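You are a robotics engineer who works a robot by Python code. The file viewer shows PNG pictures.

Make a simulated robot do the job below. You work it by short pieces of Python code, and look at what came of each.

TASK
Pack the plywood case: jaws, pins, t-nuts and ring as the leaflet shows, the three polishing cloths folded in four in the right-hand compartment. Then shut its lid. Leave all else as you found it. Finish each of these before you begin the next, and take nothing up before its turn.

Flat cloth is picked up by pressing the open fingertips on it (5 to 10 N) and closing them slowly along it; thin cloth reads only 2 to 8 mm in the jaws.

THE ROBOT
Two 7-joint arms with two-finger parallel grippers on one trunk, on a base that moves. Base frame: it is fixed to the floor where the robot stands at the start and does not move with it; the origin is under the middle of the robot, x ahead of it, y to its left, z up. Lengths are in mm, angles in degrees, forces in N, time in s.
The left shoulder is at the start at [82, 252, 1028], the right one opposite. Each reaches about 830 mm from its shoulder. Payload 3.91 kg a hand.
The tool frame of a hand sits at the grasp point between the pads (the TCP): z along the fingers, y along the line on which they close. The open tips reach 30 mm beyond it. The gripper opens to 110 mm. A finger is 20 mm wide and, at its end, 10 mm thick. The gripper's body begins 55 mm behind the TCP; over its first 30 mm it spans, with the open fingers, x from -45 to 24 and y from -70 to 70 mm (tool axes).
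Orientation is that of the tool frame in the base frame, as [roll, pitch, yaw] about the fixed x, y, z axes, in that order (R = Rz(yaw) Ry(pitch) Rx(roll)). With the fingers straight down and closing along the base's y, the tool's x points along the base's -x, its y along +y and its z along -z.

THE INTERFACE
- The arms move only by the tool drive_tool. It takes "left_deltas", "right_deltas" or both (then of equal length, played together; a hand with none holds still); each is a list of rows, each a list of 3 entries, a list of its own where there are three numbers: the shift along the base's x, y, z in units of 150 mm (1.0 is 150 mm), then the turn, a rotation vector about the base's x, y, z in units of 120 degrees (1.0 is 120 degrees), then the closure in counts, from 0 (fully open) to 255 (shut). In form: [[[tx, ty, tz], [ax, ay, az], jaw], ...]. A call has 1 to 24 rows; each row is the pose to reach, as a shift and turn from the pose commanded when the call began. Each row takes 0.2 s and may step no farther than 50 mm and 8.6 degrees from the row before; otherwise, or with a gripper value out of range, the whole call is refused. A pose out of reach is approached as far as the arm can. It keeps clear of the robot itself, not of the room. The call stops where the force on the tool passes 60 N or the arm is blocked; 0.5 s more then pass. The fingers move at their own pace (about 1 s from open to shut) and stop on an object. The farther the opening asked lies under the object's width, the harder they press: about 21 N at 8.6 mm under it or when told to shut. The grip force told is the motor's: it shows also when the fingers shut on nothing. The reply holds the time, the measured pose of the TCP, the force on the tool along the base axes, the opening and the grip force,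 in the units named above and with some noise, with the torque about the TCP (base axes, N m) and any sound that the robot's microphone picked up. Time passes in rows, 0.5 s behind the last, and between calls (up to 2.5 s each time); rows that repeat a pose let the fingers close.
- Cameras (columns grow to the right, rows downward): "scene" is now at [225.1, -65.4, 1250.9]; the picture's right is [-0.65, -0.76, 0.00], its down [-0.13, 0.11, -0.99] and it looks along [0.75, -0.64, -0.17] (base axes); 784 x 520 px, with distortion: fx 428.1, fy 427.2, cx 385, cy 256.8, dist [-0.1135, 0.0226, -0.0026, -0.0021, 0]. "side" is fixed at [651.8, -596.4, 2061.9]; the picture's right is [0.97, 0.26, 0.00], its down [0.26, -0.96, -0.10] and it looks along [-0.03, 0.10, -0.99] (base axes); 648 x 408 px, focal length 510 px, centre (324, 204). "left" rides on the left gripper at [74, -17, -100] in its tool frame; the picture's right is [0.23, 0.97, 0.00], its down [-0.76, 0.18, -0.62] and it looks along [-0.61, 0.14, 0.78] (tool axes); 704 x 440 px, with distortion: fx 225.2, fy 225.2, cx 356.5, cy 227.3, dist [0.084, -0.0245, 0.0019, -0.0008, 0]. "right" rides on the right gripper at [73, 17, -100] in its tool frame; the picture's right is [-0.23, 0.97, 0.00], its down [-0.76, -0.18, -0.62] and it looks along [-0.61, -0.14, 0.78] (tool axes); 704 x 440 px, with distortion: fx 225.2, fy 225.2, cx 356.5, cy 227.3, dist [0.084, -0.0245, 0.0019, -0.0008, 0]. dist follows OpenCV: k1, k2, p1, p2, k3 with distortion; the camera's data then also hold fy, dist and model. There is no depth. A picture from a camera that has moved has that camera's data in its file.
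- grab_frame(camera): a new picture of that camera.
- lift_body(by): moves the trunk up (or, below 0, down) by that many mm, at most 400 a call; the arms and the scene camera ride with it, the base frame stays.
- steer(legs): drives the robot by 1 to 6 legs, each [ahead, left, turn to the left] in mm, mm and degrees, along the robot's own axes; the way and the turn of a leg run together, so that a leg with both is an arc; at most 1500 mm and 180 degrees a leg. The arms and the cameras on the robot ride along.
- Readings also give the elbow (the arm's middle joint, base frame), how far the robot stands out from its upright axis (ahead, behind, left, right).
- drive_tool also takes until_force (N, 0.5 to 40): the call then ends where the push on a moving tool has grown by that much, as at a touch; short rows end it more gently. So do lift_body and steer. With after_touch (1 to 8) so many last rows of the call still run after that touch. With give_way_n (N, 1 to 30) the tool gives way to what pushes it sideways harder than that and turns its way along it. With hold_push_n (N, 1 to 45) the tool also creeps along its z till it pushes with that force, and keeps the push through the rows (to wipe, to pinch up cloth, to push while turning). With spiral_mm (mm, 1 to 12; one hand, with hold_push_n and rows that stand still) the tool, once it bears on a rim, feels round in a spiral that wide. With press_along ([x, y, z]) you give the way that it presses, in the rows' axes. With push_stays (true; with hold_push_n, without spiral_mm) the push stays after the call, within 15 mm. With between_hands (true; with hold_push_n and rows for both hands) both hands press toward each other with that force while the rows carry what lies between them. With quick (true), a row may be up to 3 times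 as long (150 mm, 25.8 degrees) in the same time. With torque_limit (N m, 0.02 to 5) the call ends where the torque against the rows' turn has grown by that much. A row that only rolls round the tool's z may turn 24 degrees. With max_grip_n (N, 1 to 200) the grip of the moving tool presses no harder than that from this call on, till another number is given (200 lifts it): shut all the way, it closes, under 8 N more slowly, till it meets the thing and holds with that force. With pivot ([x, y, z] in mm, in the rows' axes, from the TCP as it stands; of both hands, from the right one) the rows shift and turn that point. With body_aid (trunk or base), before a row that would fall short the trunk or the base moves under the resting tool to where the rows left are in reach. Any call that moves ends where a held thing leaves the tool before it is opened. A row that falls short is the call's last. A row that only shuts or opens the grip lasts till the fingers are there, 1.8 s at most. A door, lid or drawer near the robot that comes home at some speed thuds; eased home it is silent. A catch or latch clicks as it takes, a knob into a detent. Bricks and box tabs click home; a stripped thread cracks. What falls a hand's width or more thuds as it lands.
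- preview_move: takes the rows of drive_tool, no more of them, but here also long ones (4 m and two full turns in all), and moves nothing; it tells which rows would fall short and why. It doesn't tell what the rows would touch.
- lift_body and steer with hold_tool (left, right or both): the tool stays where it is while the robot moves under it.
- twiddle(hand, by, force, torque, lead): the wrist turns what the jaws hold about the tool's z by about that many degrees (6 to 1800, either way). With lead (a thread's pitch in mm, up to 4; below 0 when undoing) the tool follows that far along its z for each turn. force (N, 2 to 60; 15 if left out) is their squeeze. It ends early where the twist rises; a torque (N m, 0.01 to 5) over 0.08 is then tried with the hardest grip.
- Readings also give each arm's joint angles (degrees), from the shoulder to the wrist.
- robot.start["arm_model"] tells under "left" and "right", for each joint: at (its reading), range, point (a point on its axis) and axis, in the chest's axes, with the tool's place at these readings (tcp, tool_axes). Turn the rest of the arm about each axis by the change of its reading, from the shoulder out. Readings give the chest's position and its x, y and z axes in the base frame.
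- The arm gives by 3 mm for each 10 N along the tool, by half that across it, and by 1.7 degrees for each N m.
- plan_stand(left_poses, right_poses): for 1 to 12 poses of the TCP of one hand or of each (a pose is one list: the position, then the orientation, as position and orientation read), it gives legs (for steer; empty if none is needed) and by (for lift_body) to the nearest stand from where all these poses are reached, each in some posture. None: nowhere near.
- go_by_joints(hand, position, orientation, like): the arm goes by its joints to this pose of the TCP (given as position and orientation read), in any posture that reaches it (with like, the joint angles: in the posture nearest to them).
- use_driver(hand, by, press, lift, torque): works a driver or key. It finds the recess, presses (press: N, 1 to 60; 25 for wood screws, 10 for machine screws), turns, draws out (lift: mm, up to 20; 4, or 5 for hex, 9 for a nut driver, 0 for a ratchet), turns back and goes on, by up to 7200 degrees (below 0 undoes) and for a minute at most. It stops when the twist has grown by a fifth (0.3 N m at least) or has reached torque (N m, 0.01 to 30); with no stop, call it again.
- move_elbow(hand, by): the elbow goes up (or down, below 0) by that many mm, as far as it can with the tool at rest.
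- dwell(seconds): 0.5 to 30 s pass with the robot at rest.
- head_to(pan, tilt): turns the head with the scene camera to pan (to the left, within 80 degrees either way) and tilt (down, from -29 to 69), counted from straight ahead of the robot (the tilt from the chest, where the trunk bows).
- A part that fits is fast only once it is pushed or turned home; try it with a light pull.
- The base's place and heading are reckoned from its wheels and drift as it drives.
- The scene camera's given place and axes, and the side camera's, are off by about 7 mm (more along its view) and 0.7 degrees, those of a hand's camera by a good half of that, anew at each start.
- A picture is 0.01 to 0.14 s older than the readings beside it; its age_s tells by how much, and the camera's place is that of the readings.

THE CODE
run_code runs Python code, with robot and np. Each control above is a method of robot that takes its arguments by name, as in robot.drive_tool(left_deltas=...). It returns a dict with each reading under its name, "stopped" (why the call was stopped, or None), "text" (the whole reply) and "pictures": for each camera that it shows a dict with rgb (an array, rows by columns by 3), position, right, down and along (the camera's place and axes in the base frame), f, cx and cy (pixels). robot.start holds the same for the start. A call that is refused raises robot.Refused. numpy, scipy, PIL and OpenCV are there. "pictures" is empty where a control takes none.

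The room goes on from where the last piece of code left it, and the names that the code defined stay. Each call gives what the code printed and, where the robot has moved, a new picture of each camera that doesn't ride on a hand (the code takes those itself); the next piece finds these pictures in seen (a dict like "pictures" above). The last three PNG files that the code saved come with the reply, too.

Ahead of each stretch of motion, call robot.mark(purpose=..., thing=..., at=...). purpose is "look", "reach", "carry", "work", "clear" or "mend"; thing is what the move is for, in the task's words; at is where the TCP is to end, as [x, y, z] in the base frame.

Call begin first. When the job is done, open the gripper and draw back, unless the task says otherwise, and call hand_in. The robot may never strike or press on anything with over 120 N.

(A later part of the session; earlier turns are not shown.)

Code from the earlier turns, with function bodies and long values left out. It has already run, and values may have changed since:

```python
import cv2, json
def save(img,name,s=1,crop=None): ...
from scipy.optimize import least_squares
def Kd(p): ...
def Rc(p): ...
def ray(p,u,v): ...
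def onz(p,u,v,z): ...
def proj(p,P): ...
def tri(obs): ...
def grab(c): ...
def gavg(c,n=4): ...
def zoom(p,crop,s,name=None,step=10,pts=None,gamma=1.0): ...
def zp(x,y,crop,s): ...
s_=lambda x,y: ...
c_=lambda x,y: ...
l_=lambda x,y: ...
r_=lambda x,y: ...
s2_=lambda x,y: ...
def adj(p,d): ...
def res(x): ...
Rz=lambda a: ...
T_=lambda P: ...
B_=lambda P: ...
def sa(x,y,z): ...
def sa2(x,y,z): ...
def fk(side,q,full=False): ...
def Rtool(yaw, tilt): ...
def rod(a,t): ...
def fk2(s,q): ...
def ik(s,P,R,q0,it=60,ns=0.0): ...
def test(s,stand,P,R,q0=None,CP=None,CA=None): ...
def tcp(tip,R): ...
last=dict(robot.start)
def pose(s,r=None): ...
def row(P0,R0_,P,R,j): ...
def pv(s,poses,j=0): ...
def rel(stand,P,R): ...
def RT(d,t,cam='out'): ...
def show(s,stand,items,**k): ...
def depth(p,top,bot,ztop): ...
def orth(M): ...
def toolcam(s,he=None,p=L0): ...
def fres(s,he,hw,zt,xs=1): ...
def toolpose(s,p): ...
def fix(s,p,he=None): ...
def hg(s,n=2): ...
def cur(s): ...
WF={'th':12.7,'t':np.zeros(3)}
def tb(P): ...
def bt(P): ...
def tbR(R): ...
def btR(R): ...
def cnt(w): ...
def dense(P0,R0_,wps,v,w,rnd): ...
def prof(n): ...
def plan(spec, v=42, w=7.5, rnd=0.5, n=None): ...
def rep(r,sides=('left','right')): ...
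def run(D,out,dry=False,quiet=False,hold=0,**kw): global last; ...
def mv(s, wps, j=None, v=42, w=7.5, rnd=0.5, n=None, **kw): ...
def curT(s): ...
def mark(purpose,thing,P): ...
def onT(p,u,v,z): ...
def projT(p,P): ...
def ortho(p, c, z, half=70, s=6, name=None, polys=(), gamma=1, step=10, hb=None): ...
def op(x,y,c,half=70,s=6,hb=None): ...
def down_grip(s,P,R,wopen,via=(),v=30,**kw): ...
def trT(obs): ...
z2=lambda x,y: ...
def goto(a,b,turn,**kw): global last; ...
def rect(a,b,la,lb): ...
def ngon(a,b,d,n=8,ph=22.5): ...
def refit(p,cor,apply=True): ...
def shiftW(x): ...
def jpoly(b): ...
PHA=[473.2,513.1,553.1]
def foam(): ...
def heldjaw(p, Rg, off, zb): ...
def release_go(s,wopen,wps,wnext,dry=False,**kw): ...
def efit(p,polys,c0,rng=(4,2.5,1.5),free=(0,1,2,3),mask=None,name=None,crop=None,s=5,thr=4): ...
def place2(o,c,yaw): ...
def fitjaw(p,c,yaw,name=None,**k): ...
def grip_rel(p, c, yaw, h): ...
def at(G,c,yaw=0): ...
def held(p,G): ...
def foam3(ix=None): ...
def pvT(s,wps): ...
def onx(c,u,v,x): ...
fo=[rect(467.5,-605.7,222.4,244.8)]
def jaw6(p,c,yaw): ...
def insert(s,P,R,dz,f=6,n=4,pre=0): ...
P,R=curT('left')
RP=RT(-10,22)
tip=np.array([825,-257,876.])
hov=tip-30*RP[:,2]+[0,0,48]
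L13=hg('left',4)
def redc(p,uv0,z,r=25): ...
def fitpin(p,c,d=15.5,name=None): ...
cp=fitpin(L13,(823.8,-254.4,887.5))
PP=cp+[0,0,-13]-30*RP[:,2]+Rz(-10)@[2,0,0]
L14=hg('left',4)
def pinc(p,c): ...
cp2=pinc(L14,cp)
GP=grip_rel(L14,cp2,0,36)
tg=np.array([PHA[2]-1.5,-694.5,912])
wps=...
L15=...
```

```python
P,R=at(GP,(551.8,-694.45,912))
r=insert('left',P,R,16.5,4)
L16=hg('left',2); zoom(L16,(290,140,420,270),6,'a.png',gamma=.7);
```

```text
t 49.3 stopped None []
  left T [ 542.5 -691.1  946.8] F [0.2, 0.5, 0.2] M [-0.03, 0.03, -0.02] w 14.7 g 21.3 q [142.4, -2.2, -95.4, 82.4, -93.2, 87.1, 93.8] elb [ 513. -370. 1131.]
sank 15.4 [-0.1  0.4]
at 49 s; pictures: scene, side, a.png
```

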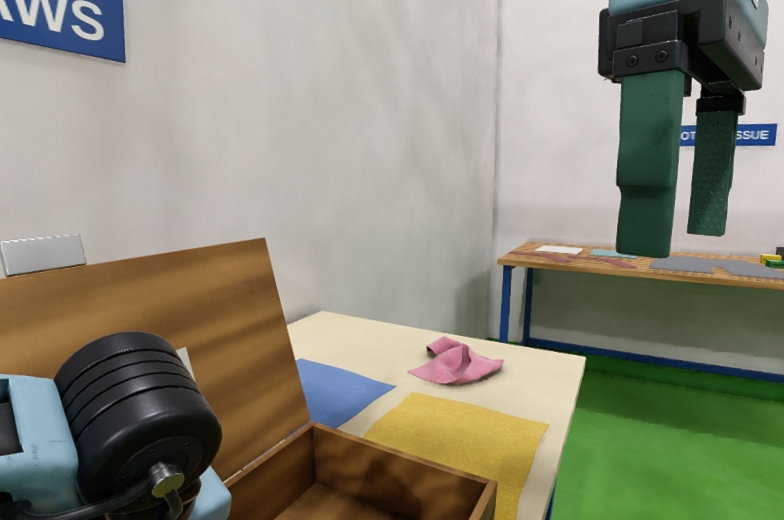

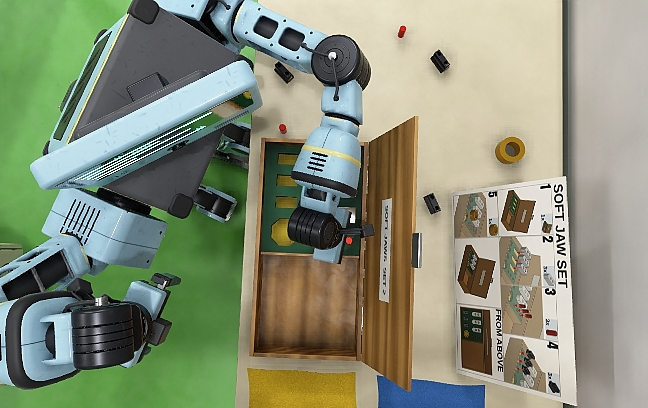

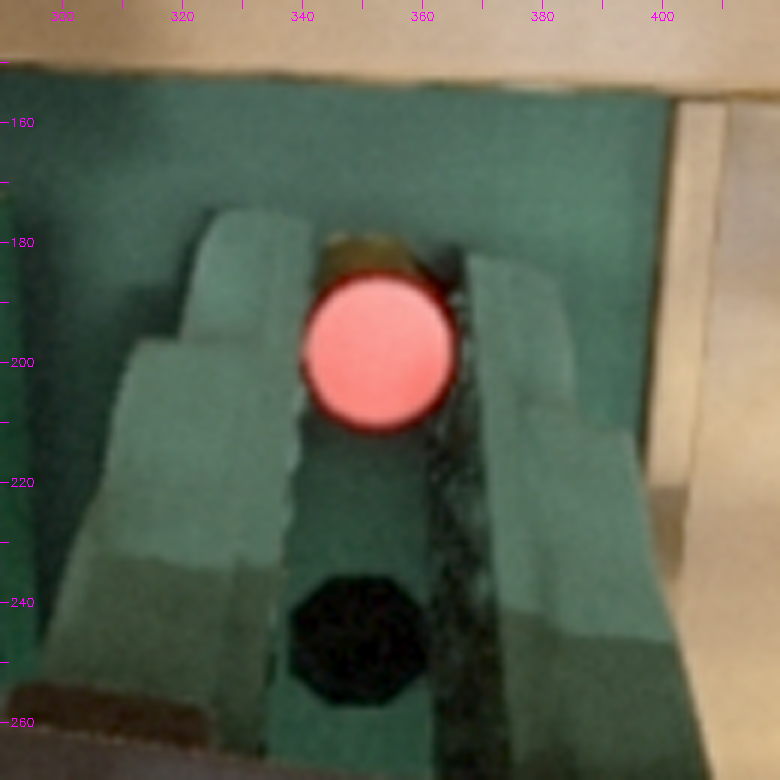

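```python
P,R=curT('left')
tip=np.array([664,-177,876.]); hov=tip-30*RP[:,2]+[0,0,48]
wps=[(P+[-8,0,55],R),(np.array([505,-600,1010]),RP),(np.array([510,-400,1005]),RP),(hov+[-15,-25,20],RP),(hov,RP)]
if pvT('left',wps):
    mark('reach','pin',hov); r=release_go('left',26,wps,40)
    L17=hg('left',4); save(L17['rgb'],'a.png',1.5); ortho(L17,(664,-177),888,30,9,'b.png'); cp=pinc(L17,(664,-177,888))
```

```text
every row is in reach
t 53.7 stopped None []
  left T [ 653.9 -174.   950.4] F [0.2, 0.1, -0.1] M [-0.01, 0.02, 0.0] w 39.8 g 0.2 q [141.8, 85.1, -90.8, 120.1, -95.8, 87.9, 44.2] elb [ 391.   66. 1049.]
pin [ 661.29 -175.44] dia 15.46
at 54 s; pictures: scene, side, a.png, b.png
```

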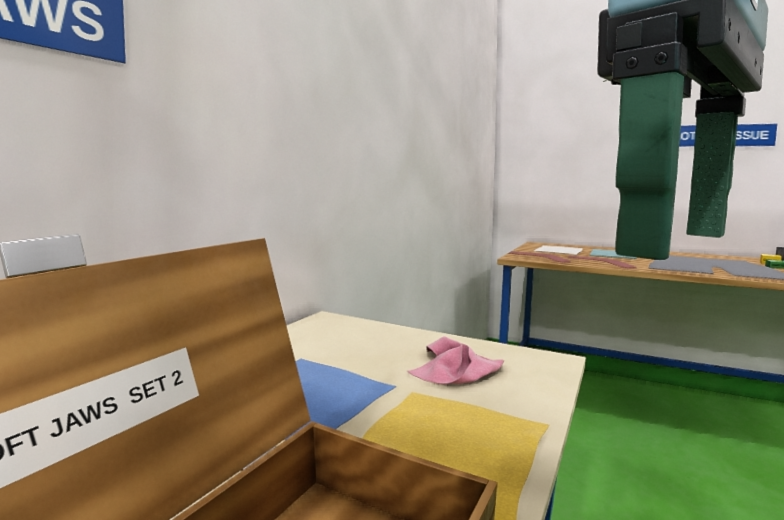

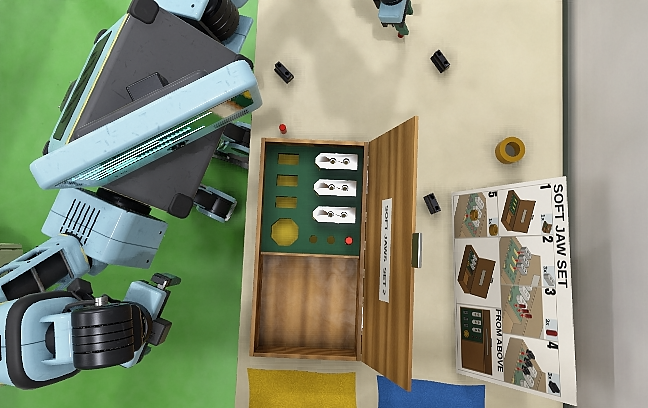

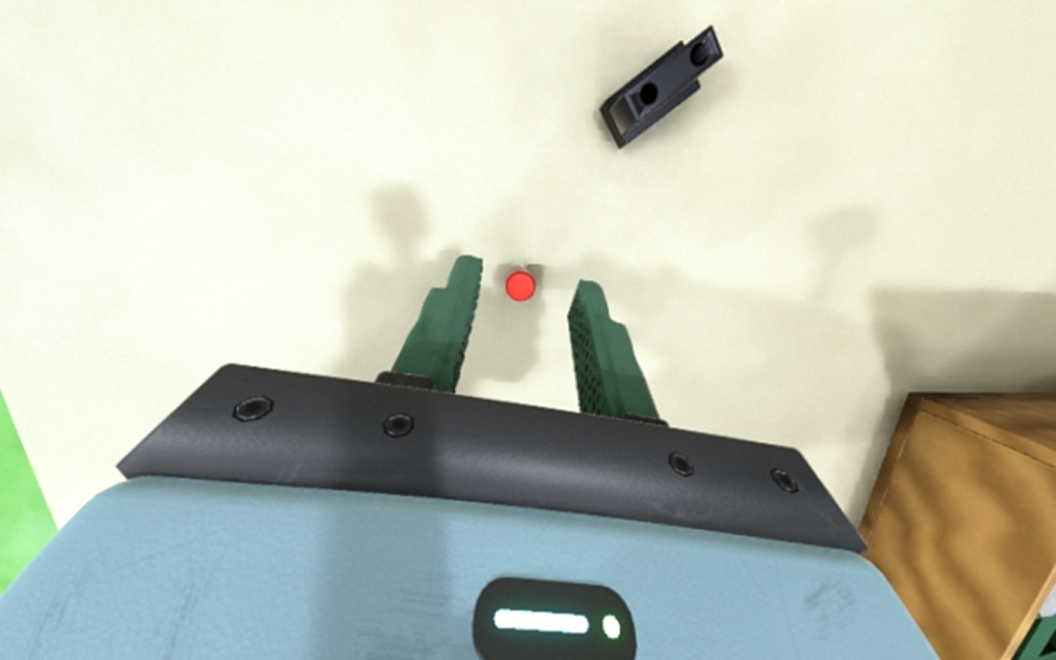

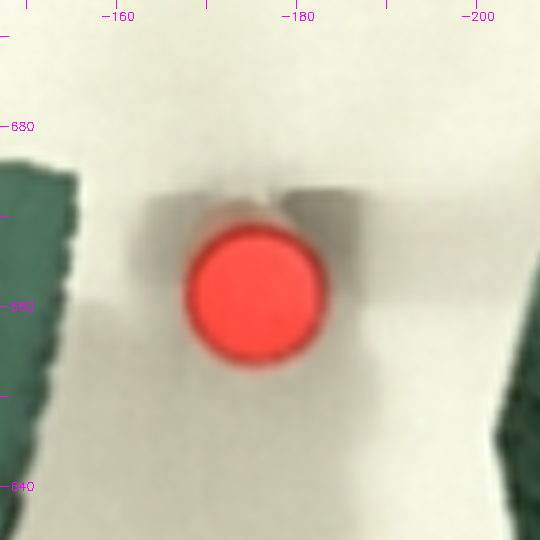

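```python
PP=cp+[0,0,-13]-30*RP[:,2]+Rz(-10)@[2,0,0]
mark('reach','pin',PP)
r=down_grip('left',PP,RP,34)
L18=hg('left',4); cp2=pinc(L18,cp); GP=grip_rel(L18,cp2,0,36); print(GP[0])
if 13<r['left_gripper_width']<17:
    tg=np.array([PHA[1]-1.3,-694.5,912])
    wps=[at(GP,(655,-180,905)),at(GP,(520,-400,968)),at(GP,(510,-650,968)),at(GP,tg+[-1,3,40]),at(GP,tg+[0,0,6])]
    mark('carry','pin',at(GP,tg-[0,0,14])[0])
    r=mv('left',wps,rnd=.5,hold=1)
    L19=hg('left',4); print(held(L19,GP)); pinc(L19,held(L19,GP)[0]+[0,0,36]); efit(L19,foam3([7]),tg,free=(0,1))
    save(ortho(L19,(510,-685),912,60,8,None,foam()+fo,gamma=.6,hb=50),'a.png')
```

```text
t 55.1 stopped None []
  left T [ 651.6 -173.3  902. ] F [0.2, 0.5, -0.2] M [-0.04, 0.01, -0.03] w 14.7 g 20.9 q [136.0, 87.3, -93.4, 122.6, -100.7, 81.0, 45.1] elb [ 382.   72. 1039.]
pin [ 660.58 -176.24] dia 15.72
[-9.28756676  2.00250378 50.64210682]
t 59.1 stopped None []
  left T [ 502.7 -691.3  968.2] F [0.1, 0.4, -0.2] M [-0.05, 0.02, -0.02] w 14.7 g 20.9 q [145.7, -3.9, -93.5, 85.9, -90.2, 89.8, 98.6] elb [ 501. -377. 1150.]
(array([ 511.6754749 , -694.59095972,  918.09238865]), array([-0.20537276,  0.10515706,  0.07972527]))
pin [ 512.94 -693.98] dia 15.53
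efit [-1.16 -0.3   0.    0.  ] n 22 med 0.24
at 59 s; pictures: scene, side, a.png
```

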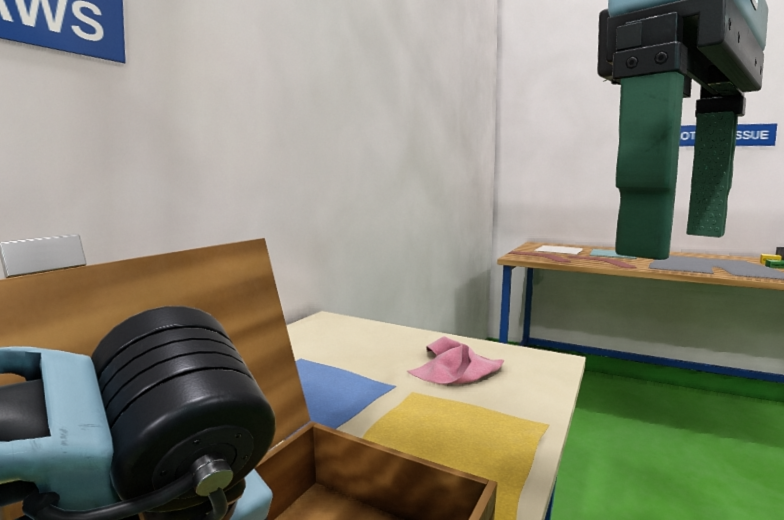

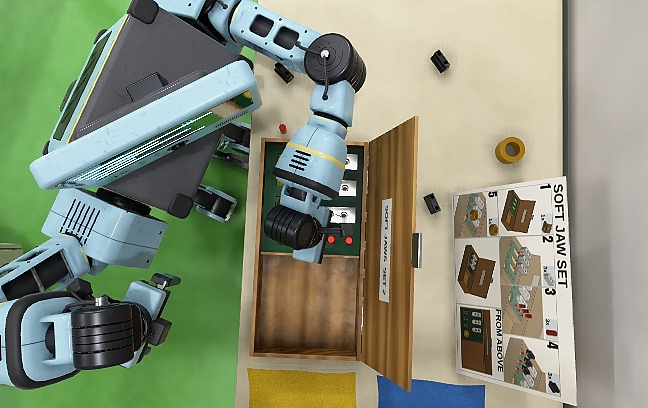

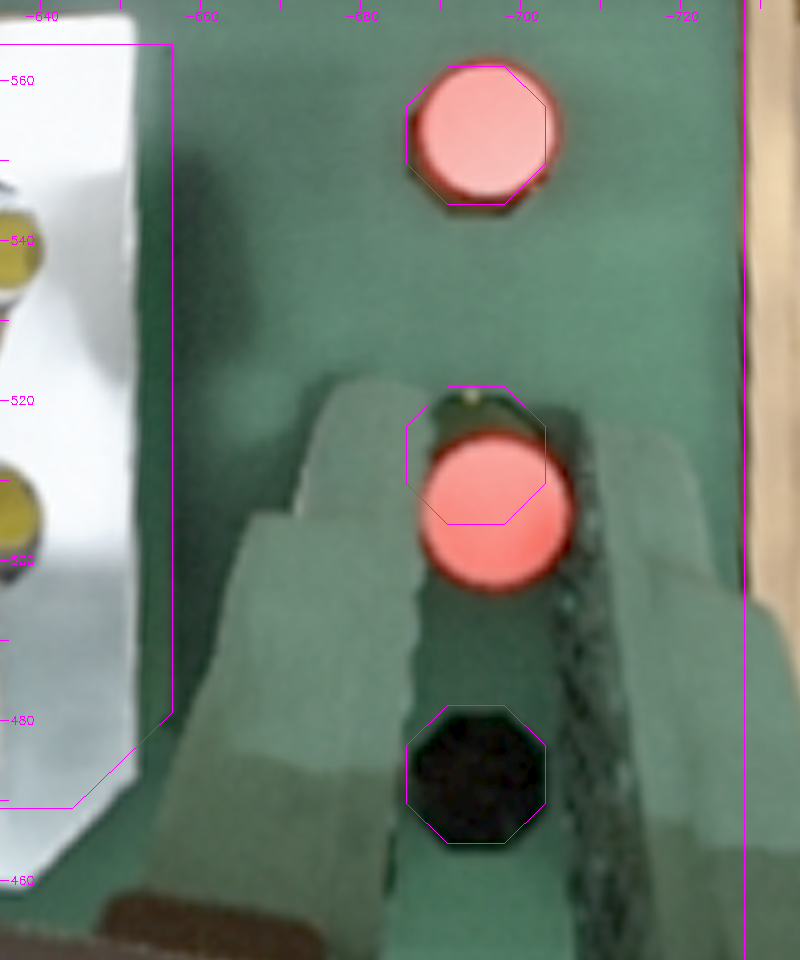

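```python
save(np.hstack([zoom(q,(325,165,385,225),7,gamma=.7) for q in (L15,L18,L19)]),'a.png')
P,R=at(GP,(511.9,-694.8,912))
r=insert('left',P,R,16.5,3)
L20=hg('left',2); pinc(L20,(512,-694.6,933)); pinc(L20,(552,-694.6,933))
```

```text
t 60.6 stopped stopped in row 4 (left hand): the force on the tool changed by as much as was asked; the commanded pose now lies on the row's line, as far along as the tool got []
  left T [ 503.2 -691.2  953.9] F [0.1, 0.3, 0.3] M [-0.06, 0.0, -0.01] w 14.7 g 20.6 q [144.4, -4.0, -94.5, 86.7, -91.3, 88.9, 99.4] elb [ 504. -378. 1143.]
sank 8.1 [0.4 0.7]
pin [ 511.55 -694.32] dia 15.3
pin [ 550.8  -692.91] dia 13.79
at 61 s; pictures: scene, side, a.png
```

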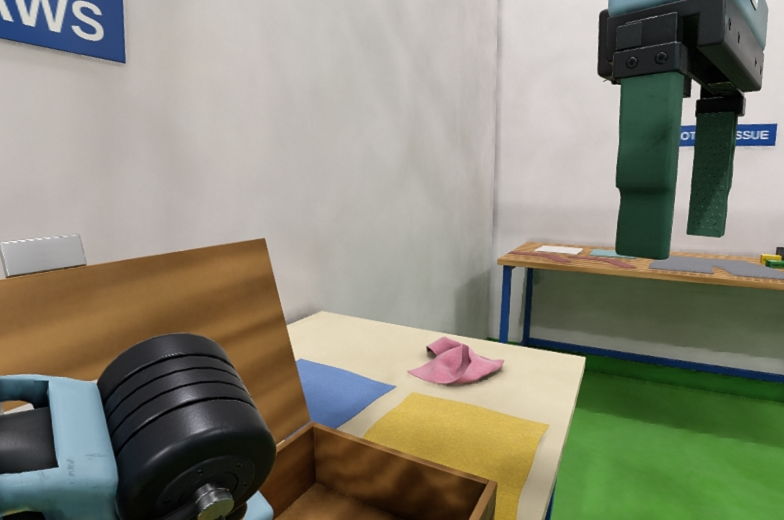

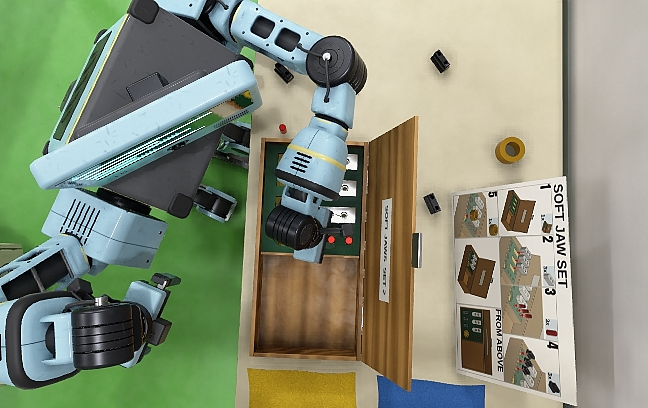

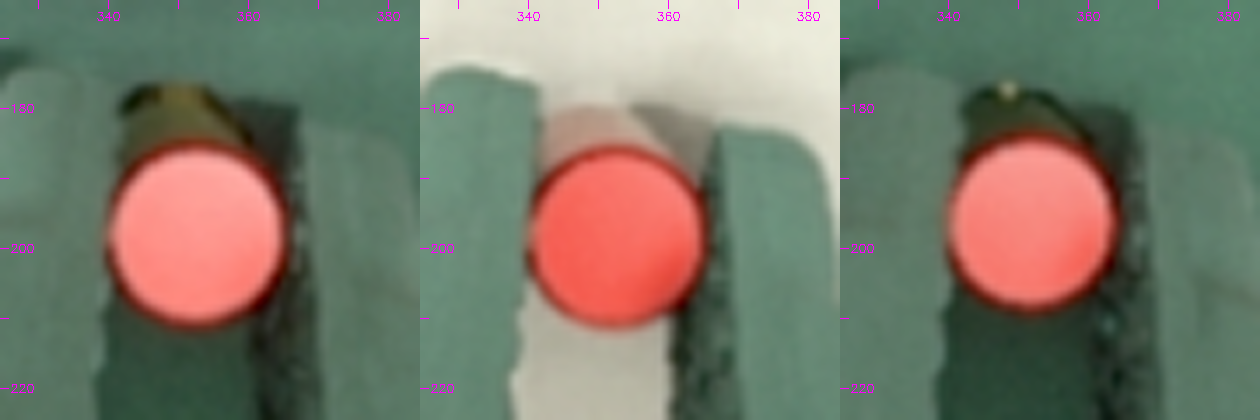

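```python
ortho(L20,(515,-690),933,55,9,'a.png',[ngon(a-1.2,-694.7,15.8,32) for a in PHA[1:]],gamma=.7,hb=35);
print(curT('left')[0])
for st_ in [(0,-450,-10),(10,-480,-12),(20,-450,-20),(0,-420,-15)]:
    show('left',st_,[('pA',(388,-432,882),-10,10,'out'),('pA22',(388,-432,882),-10,22,'out'),('ph1',(473,-695,922),-20,10,'out'),('ph1',(473,-695,922),-20,22,'out'),('tA',(382,-290,880),-45,0,'out'),('tA',(382,-290,880),-45,10,'out'),('tp3',(408,-614,922),0,0,'out'),('tp3',(408,-614,922),0,10,'out')])
```

```text
[ 502.98355492 -692.13466648  954.54729965]
stand left (0, -450, -10)
  pA     err   0.0 marg   12 [137.  30. -90. 132. -87.  89. 102.] elb [ 440. -130. 1097.] wr [ 352. -426. 1089.] rel [379.  85.]
  pA22   err   0.0 marg    4 [139.  28. -92. 140. -98.  91. 112.] elb [ 441. -140. 1105.] wr [ 310. -418. 1077.] rel [379.  85.]
  ph1    err   0.0 marg    9 [139. -14. -91.  65. -85.  89.  69.] elb [ 407. -376. 1109.] wr [ 439. -683. 1129.] rel [ 508. -159.]
  ph1    err   0.0 marg   12 [139. -11. -91.  78. -97.  85.  79.] elb [ 415. -360. 1110.] wr [ 399. -668. 1117.] rel [ 508. -159.]
  tA     err   0.0 marg    4 [132.  59. -84. 140. -78.  95.  47.] elb [ 363.   16. 1058.] wr [ 382. -290. 1090.] rel [348. 224.]
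  tA     err  14.8 marg    0 [126.  64. -77. 144. -84.  91.  45.] elb [ 343.   37. 1041.] wr [ 368. -267. 1089.] rel [348. 224.]
  tp3    err   0.0 marg   22 [141.  -1. -90.  89. -73.  90. 100.] elb [ 432. -307. 1124.] wr [ 408. -614. 1132.] rel [430. -91.]
  tp3    err   0.0 marg   21 [143.  -2. -91.  95. -81.  90. 106.] elb [ 428. -311. 1133.] wr [ 371. -614. 1129.] rel [430. -91.]
stand left (10, -480, -12)
  pA     err   0.0 marg    5 [137.  38. -89. 139. -86.  91. 104.] elb [ 449. -133. 1091.] wr [ 352. -426. 1089.] rel [360. 126.]
  pA22   err  16.4 marg    0 [139.  34. -91. 144. -96.  93. 112.] elb [ 454. -151. 1101.] wr [ 320. -428. 1080.] rel [360. 126.]
  ph1    err   0.0 marg   18 [140.  -5. -91.  79. -84.  89.  76.] elb [ 441. -374. 1115.] wr [ 439. -683. 1129.] rel [ 498. -114.]
  ph1    err   0.0 marg   20 [140.  -3. -91.  89. -96.  86.  85.] elb [ 445. -363. 1116.] wr [ 399. -668. 1117.] rel [ 498. -114.]
  tA     err   7.2 marg    0 [128.  69. -79. 144. -77.  97.  43.] elb [ 349.   12. 1045.] wr [ 388. -291. 1091.] rel [324. 263.]
  tA     err  40.3 marg    0 [120.  74. -69. 144. -80.  93.  38.] elb [ 326.   29. 1031.] wr [ 390. -267. 1094.] rel [324. 263.]
  tp3    err   0.0 marg   25 [141.   6. -90.  99. -73.  90. 105.] elb [ 457. -309. 1126.] wr [ 408. -614. 1132.] rel [417. -48.]
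  tp3    err   0.0 marg   25 [143.   5. -90. 104. -81.  90. 111.] elb [ 452. -316. 1136.] wr [ 371. -614. 1129.] rel [417. -48.]
stand left (20, -450, -20)
  pA     err   0.0 marg    0 [138.  40. -88. 144. -85.  92. 114.] elb [ 500. -155. 1094.] wr [ 352. -426. 1089.] rel [340. 143.]
  pA22   err  38.4 marg    0 [141.  33. -91. 144. -92.  95. 121.] elb [ 503. -191. 1112.] wr [ 329. -445. 1084.] rel [340. 143.]
  ph1    err   0.0 marg   24 [140.   1. -91.  83. -84.  89.  82.] elb [ 476. -376. 1117.] wr [ 439. -683. 1129.] rel [509. -75.]
  ph1    err   0.0 marg   25 [140.   2. -92.  93. -96.  88.  91.] elb [ 478. -370. 1120.] wr [ 399. -668. 1117.] rel [509. -75.]
  tA     err  50.2 marg    0 [126.  72. -75. 144. -72. 100.  49.] elb [ 411.    3. 1040.] wr [ 423. -300. 1098.] rel [285. 274.]
  tA     err  84.7 marg    0 [116.  77. -63. 144. -76.  97.  43.] elb [ 388.   23. 1028.] wr [ 426. -274. 1104.] rel [285. 274.]
  tp3    err   0.0 marg   25 [141.  11. -90. 103. -73.  90. 112.] elb [ 494. -318. 1126.] wr [ 408. -614. 1132.] rel [421. -21.]
  tp3    err   0.0 marg   24 [144.   9. -91. 107. -80.  91. 117.] elb [ 487. -328. 1138.] wr [ 371. -614. 1129.] rel [421. -21.]
stand left (0, -420, -15)
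  pA     err   0.0 marg   12 [138.  30. -90. 132. -87.  90. 107.] elb [ 466. -139. 1099.] wr [ 352. -426. 1089.] rel [378.  89.]
  pA22   err   0.0 marg    5 [140.  27. -93. 139. -97.  92. 117.] elb [ 466. -154. 1110.] wr [ 310. -418. 1077.] rel [378.  89.]
  ph1    err   0.0 marg   11 [139. -12. -91.  64. -85.  89.  71.] elb [ 416. -375. 1108.] wr [ 439. -683. 1129.] rel [ 528. -143.]
  ph1    err   0.0 marg   13 [139. -10. -91.  76. -97.  86.  81.] elb [ 425. -361. 1110.] wr [ 399. -668. 1117.] rel [ 528. -143.]
  tA     err   0.0 marg    1 [132.  60. -83. 143. -77.  95.  54.] elb [ 400.   16. 1057.] wr [ 382. -290. 1090.] rel [335. 224.]
  tA     err  31.4 marg    0 [127.  64. -77. 144. -82.  92.  51.] elb [ 387.   32. 1043.] wr [ 381. -272. 1093.] rel [335. 224.]
  tp3    err   0.0 marg   23 [141.   0. -91.  88. -73.  90. 102.] elb [ 446. -308. 1123.] wr [ 408. -614. 1132.] rel [444. -82.]
  tp3    err   0.0 marg   22 [143.  -1. -91.  93. -81.  91. 108.] elb [ 440. -313. 1133.] wr [ 371. -614. 1129.] rel [444. -82.]
at 61 s; pictures: a.png
```

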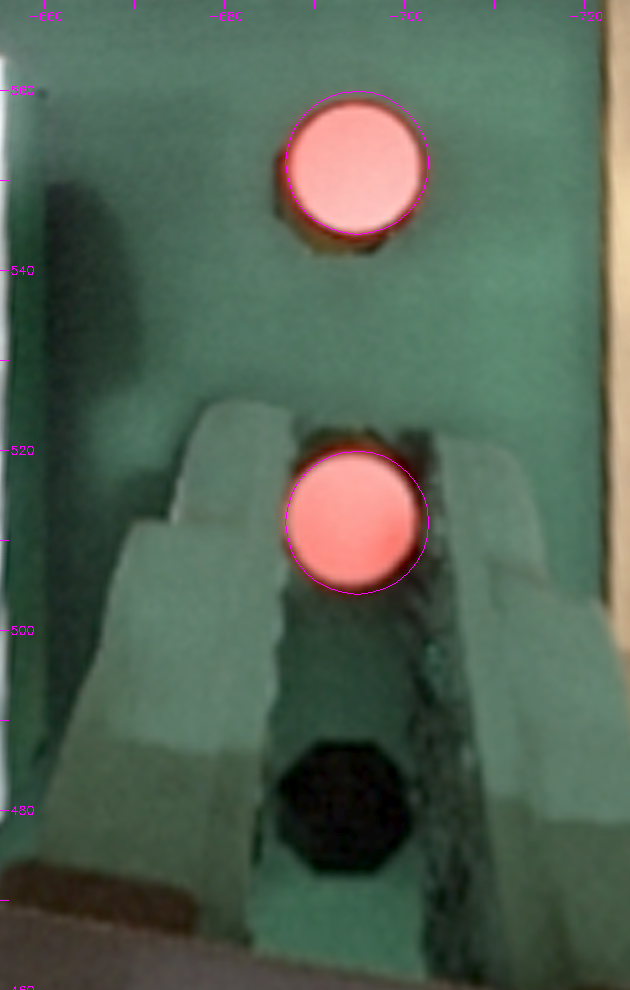

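```python
S2=(-15,-430,-12)
show('left',S2,[('pA',(388,-432,882),-90,10,'out'),('ph1',(473,-695,922),-80,10,'out'),('tA',(382,-290,880),-45,0,'out'),('tp3',(408,-614,922),0,0,'out')])
def standT():
    x,y,h=last['robot x, y, heading']; p=bt([x,y,0]); return (p[0],p[1],h-WF['th'])
def prestep(S,P,R):
    p,r=rel(S,P,R); c=standT(); return Rz(c[2])@p+[c[0],c[1],0],Rz(c[2])@r
RP=RT(-88,10); tip=np.array([388,-432,876.]); hov=tip-30*RP[:,2]+[0,0,48]
pre=prestep(S2,hov+[0,0,45],RP); print(pre[0])
P,R=curT('left')
wps=[(P+[-8,0,52],R),(np.array([485,-620,1008]),RT(-40,16)),pre]
if pvT('left',wps):
    mark('reach','pin',hov); r=release_go('left',26,wps,36)
    r=goto(*S2); rep(r,('left',))
    L21=hg('left',4); save(L21['rgb'],'a.png',2)
```

```text
stand left (-15, -430, -12)
  pA     err   0.0 marg   17 [130.  36. -85. 127. -83.  84.  14.] elb [ 432.  -91. 1062.] wr [ 388. -396. 1089.] rel [395.  82.]
  ph1    err   0.0 marg   12 [136. -11. -88.  60. -81.  85.   4.] elb [ 405. -359. 1094.] wr [ 467. -659. 1129.] rel [ 532. -158.]
  tA     err   0.0 marg    6 [132.  58. -85. 138. -78.  95.  48.] elb [ 370.   17. 1059.] wr [ 382. -290. 1090.] rel [359. 219.]
  tp3    err   0.0 marg   21 [141.  -2. -91.  84. -74.  90.  98.] elb [ 421. -306. 1122.] wr [ 408. -614. 1132.] rel [452. -92.]
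[ 463.79731753 -481.77599465  998.54423259]
every row is in reach
t 64.7 stopped None []
  left T [ 464.4 -481.   998.1] F [0.1, 0.2, -0.4] M [-0.03, 0.02, -0.01] w 35.9 g 0.1 q [136.7, 34.8, -73.8, 122.6, -71.0, 93.8, 15.5] elb [ 549. -162. 1102.]
leg [-77. -19.] 7.6 stand [ -10. -432.    4.] -12.2 None [450.0, 320.0, 490.0, 520.0] [154.6, -421.4, 1038.9]
t 66.3 stopped None []
  left T [ 389.4 -427.7  998.2] F [0.0, 0.4, -0.5] M [-0.05, 0.0, 0.0] w 35.9 g 0.1 q [136.8, 34.8, -73.8, 122.6, -71.0, 93.8, 15.5] elb [ 433. -101. 1103.]
at 66 s; pictures: scene, side, a.png
```

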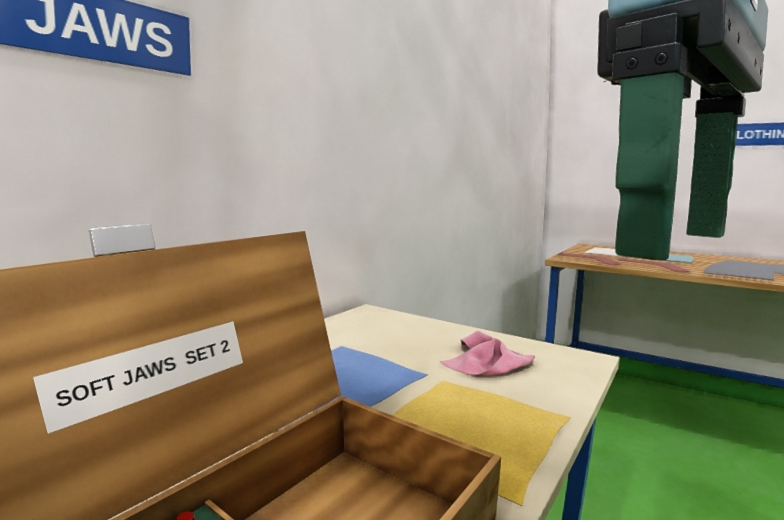

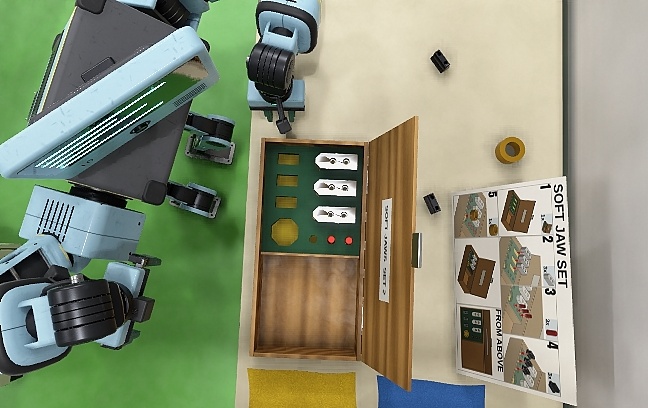

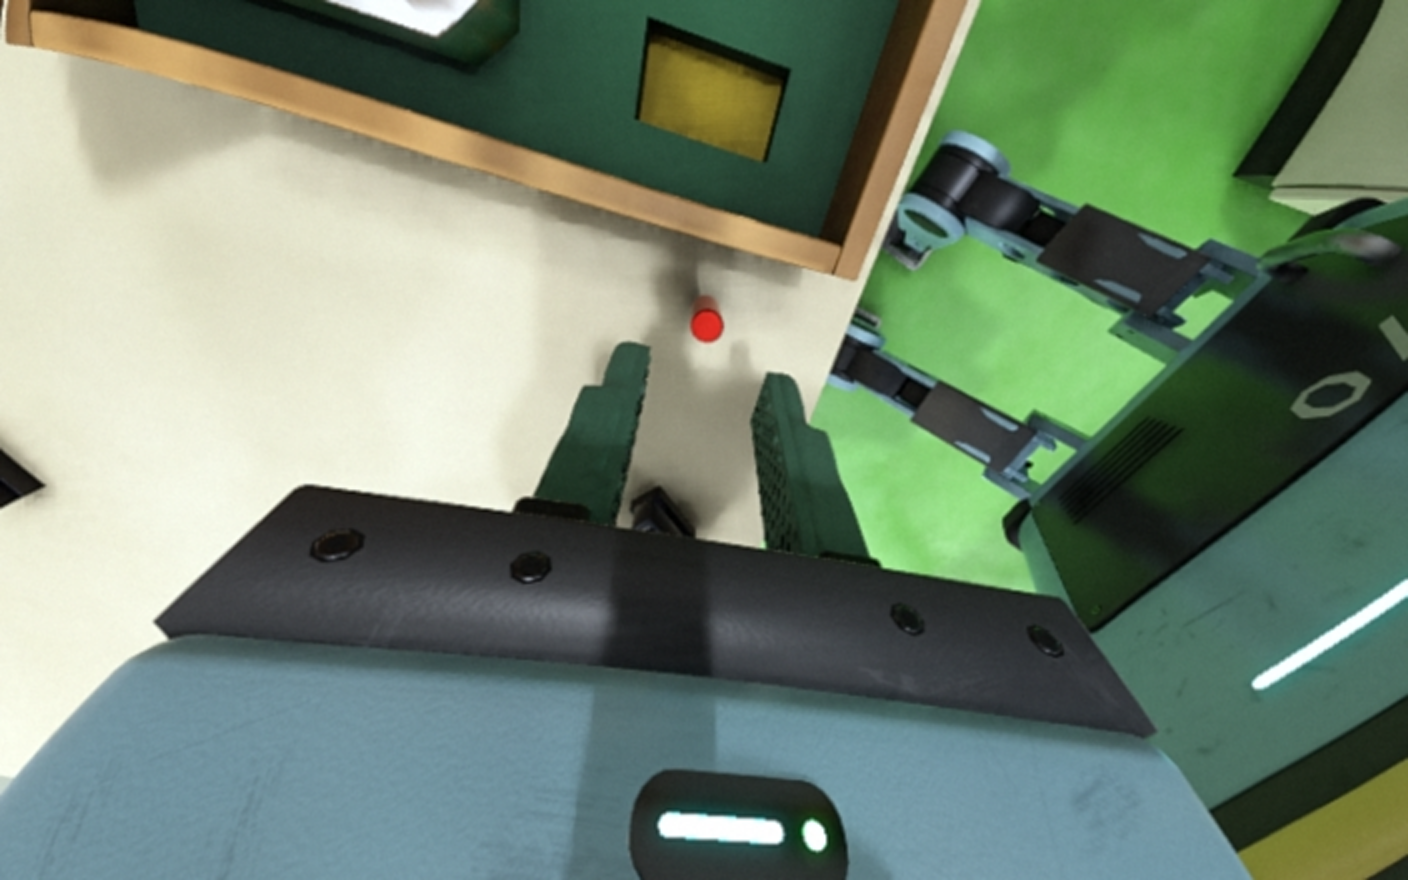

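```python
cor=[((431.7,-527.4,912),z2(648,17)),((383.7,-527.4,912),z2(790,70)),((383.7,-501.2,912),z2(766,162)),((431.7,-501.2,912),z2(636,120)),((348.4,-475.2,945),z2(856,281)),((584.9,-475.2,945),z2(8,43))]
refit(L21,cor,apply=False)
x=efit(L21,foam3([3]),(407.7,-514,912),free=(0,1,3),rng=(6,3,1.5))
ortho(L21,(410,-480),912,70,5,'a.png',foam());
im=ortho(L21,(388,-430),888,25,12,'b.png'); print(onT(L21,*z2(707,325),888))
```

```text
fit [-2.25  1.69  1.7   0.19] rms 0.75
efit [-0.7   0.9   0.    0.23] n 59 med 0.27
[ 386.12099164 -435.07466052  888.        ]
at 66 s; pictures: a.png, b.png
```

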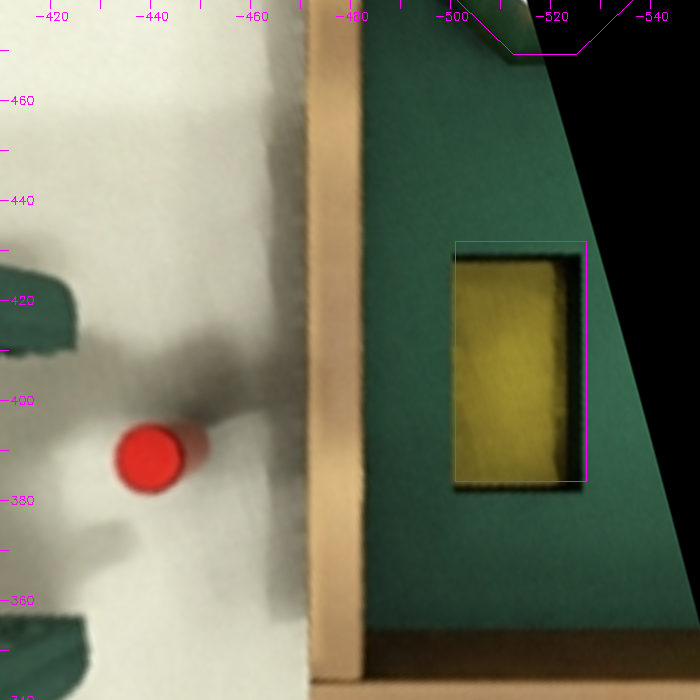

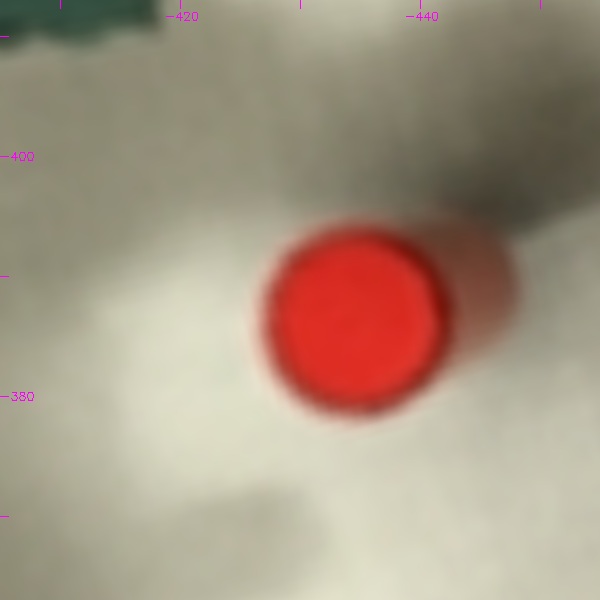

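```python
shiftW(np.array([-1.8,1.2,1.0,0.]))
cp=np.r_[onT(L21,*z2(707,325),888.5)[:2],888.5]; print(cp)
PP=cp+[0,0,-14]-30*RP[:,2]+Rz(-88)@[1,0,0]
mark('reach','pin',PP)
r=down_grip('left',PP,RP,34,via=[(PP+[0,0,40],RP)])
L22=hg('left',4); ortho(L22,cp[:2],888.5,20,14,'b.png'); cp2=pinc(L22,cp)
```

```text
[ 388.04588517 -436.59731078  888.5       ]
t 68.6 stopped None []
  left T [ 388.1 -431.8  903.5] F [0.1, 0.7, 0.1] M [-0.08, 0.01, 0.0] w 14.7 g 21.1 q [127.5, 36.1, -81.3, 128.8, -84.4, 87.0, 17.4] elb [ 440.  -97. 1051.]
pin [ 387.67 -436.44] dia 15.46
at 69 s; pictures: scene, side, b.png
```

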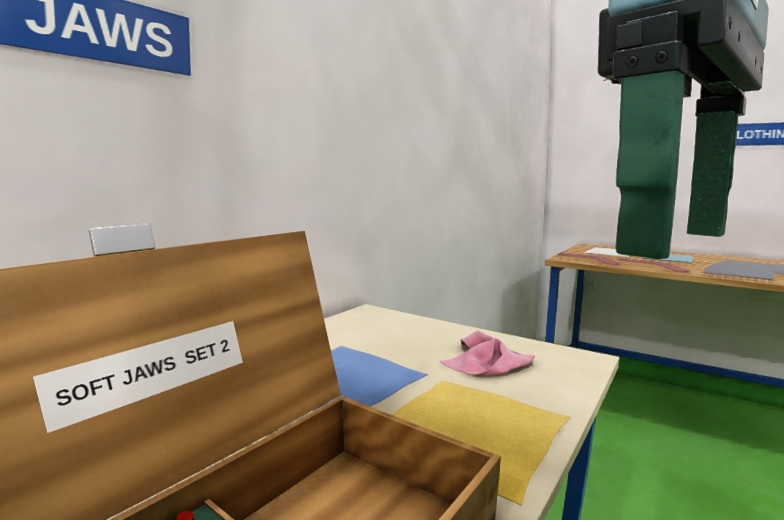

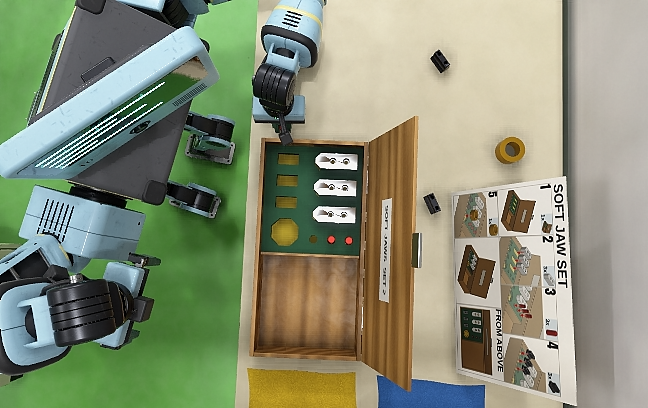

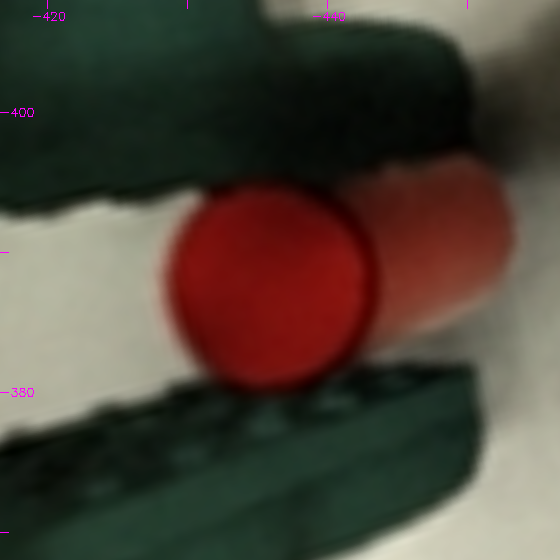

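```python
GP=grip_rel(L22,(387.6,-436.15,888.5),0,36); print(GP[0])
tg=np.array([PHA[0],-694.5,912])
wps=[at(GP,(388,-432,900)),at(GP,(392,-440,972)),at(GP,(462,-670,972),15),at(GP,tg+[-1,1,40],15),at(GP,tg+[0,0,9],15)]
mark('carry','pin',at(GP,tg-[0,0,14])[0])
if pvT('left',wps):
    r=mv('left',wps,v=36,rnd=.5,hold=1)
    L23=hg('left',4); h=held(L23,GP); print(h); pinc(L23,h[0]+[0,0,36])
    save(ortho(L23,(480,-690),912,90,6,None,foam()+fo,gamma=.6,hb=60),'a.png')
    save(np.hstack([zoom(q,(320,150,390,225),7,gamma=.6) for q in (L22,L23)]),'b.png')
```

```text
[-0.01970708  3.59280441 51.75870959]
left hand would fall short: row 4, 5 (row 4: the arm would meet the robot's body; short by 11.0 mm and 0.0 degrees; another posture of the arm reaches the last pose; with body_aid the robot looks for a place from which the rows are in reach)
at 69 s; pictures: scene, side
```

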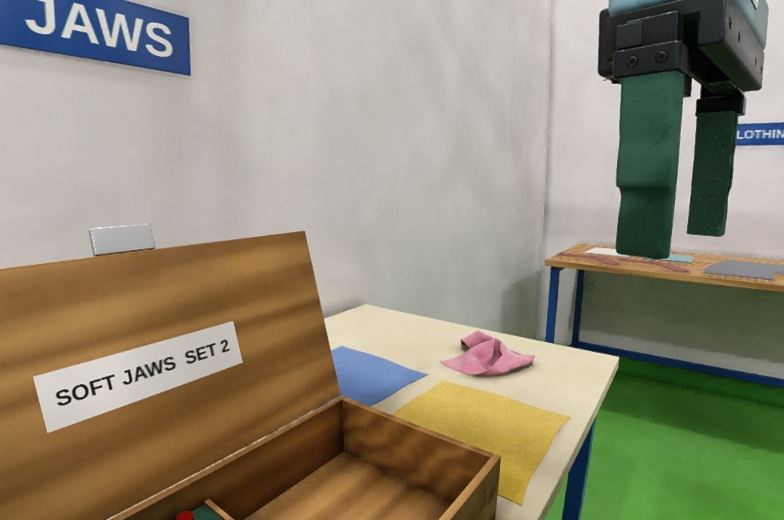

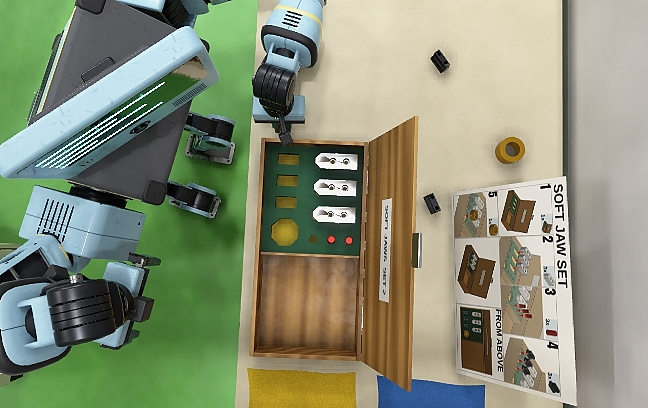

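```python
for y in (-30,-10,0,40,70,90):
    print(y,end=' '); pvT('left',[at(GP,(388,-432,900)),at(GP,(392,-440,972)),at(GP,(462,-670,972),y),at(GP,tg+[-1,1,40],y),at(GP,tg+[0,0,9],y),at(GP,tg+[0,0,-15],y)])
```

```text
-30 left hand would fall short: row 4, 5 (row 4: the arm would meet the robot's body; short by 26.0 mm and 0.0 degrees; the last pose is in reach with the trunk moved by 50.0 mm; with body_aid the robot looks for a place from which the rows are in reach)
-10 left hand would fall short: row 4 (row 4: the arm would meet the robot's body; short by 15.0 mm and 0.0 degrees; another posture of the arm reaches the last pose; with body_aid the robot looks for a place from which the rows are in reach)
0 left hand would fall short: row 4 (row 4: the arm would meet the robot's body; short by 12.0 mm and 0.0 degrees; another posture of the arm reaches the last pose; with body_aid the robot looks for a place from which the rows are in reach)
40 left hand would fall short: row 4, 5, 6 (row 4: the arm would meet the robot's body; short by 20.0 mm and 0.0 degrees; another posture of the arm reaches the last pose; with body_aid the robot looks for a place from which the rows are in reach)
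70 left hand would fall short: row 3, 4, 5, 6 (row 3: the arm would meet the robot's body; short by 3.0 mm and 1.0 degrees; the last pose is in reach with the trunk moved by 100.0 mm; with body_aid the robot looks for a place from which the rows are in reach)
90 left hand would fall short: row 3, 4, 5, 6 (row 3: the arm would meet the robot's body; short by 12.0 mm and 4.0 degrees; no clear posture reaches the last pose from here; it does with the base -71.0 mm ahead and -71.0 to the left; it does with the tool turned by [-7.0, -13.0, -2.0] degrees about the base axes; with body_aid the robot looks for a place from which the rows are in reach)
at 69 s; pictures: scene, side
```

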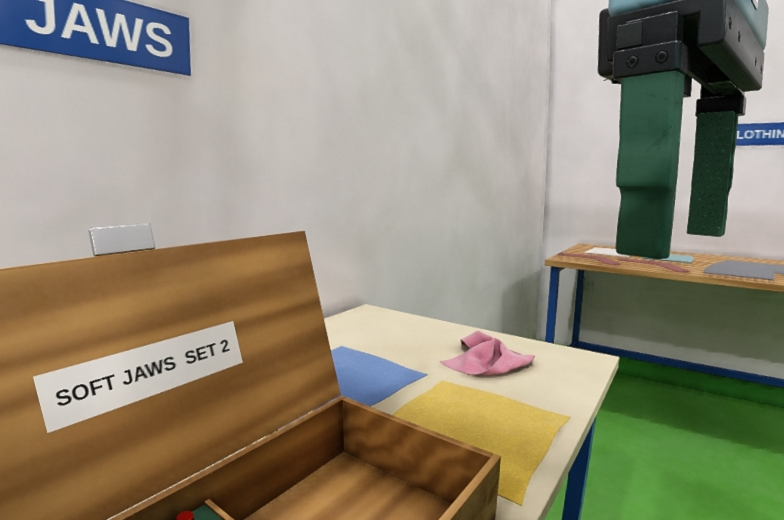

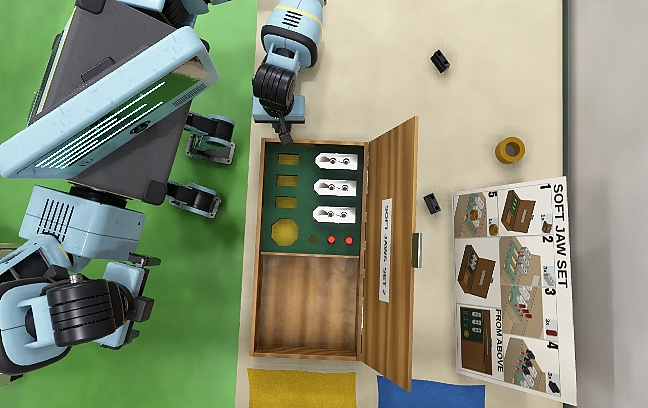

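```python
mark('look','pin',tg)
last=robot.head_to(pan=-10,tilt=30); print(last['stopped'],last['head pan, tilt'])
wps=[at(GP,(388,-432,900)),at(GP,(392,-440,972)),at(GP,(462,-670,972),10),at(GP,tg+[-1,1,40],10),at(GP,tg+[0,0,9],10)]
mark('carry','pin',at(GP,tg-[0,0,14])[0])
if pvT('left',wps+[at(GP,tg+[0,0,-15],10)]):
    r=mv('left',wps,v=36,rnd=.5,hold=1)
    L23=hg('left',4); h=held(L23,GP); print(h); pinc(L23,h[0]+[0,0,36])
    save(ortho(L23,(480,-690),912,90,6,None,foam()+fo,gamma=.6,hb=60),'a.png')
    save(np.hstack([zoom(q,(320,150,390,225),7,gamma=.6) for q in (L22,L23)]),'b.png')
```

```text
None [-10.1, 30.0]
left hand would fall short: row 4 (row 4: the arm would meet the robot's body; short by 11.0 mm and 0.0 degrees; another posture of the arm reaches the last pose; with body_aid the robot looks for a place from which the rows are in reach)
at 70 s; pictures: scene, side
```

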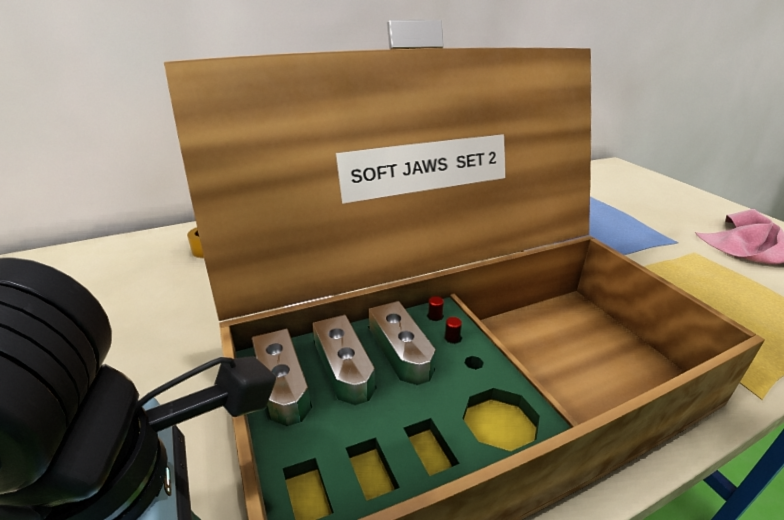

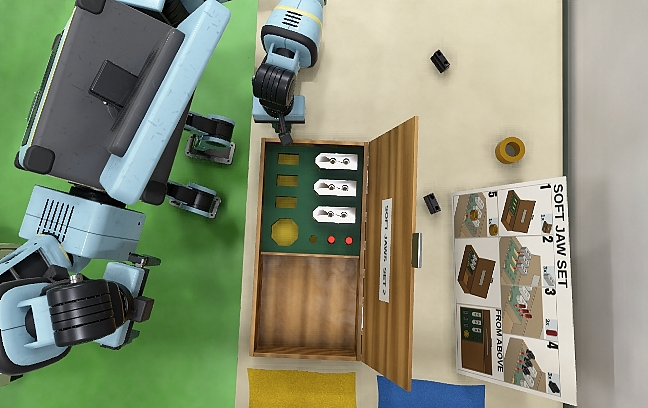

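```python
for y in (5,0,-8):
    wps=[at(GP,(388,-432,900)),at(GP,(392,-440,968)),at(GP,(420,-520,962),y/2),at(GP,(450,-660,945),y),at(GP,tg+[-4,2,24],y),at(GP,tg+[0,0,9],y)]
    mv('left',wps,v=36,rnd=.4,hold=1,dry=True)
    mv('left',wps+[at(GP,tg+[0,0,-15],y),at(GP,tg+[0,0,10],y),at(GP,tg+[0,60,40],y)],v=36,rnd=0,dry=True)
```

```text
15 rows: every row is in reach
17 rows: every row is in reach
15 rows: every row is in reach
17 rows: every row is in reach
15 rows: every row is in reach
17 rows: every row is in reach
at 70 s; pictures: scene, side
```

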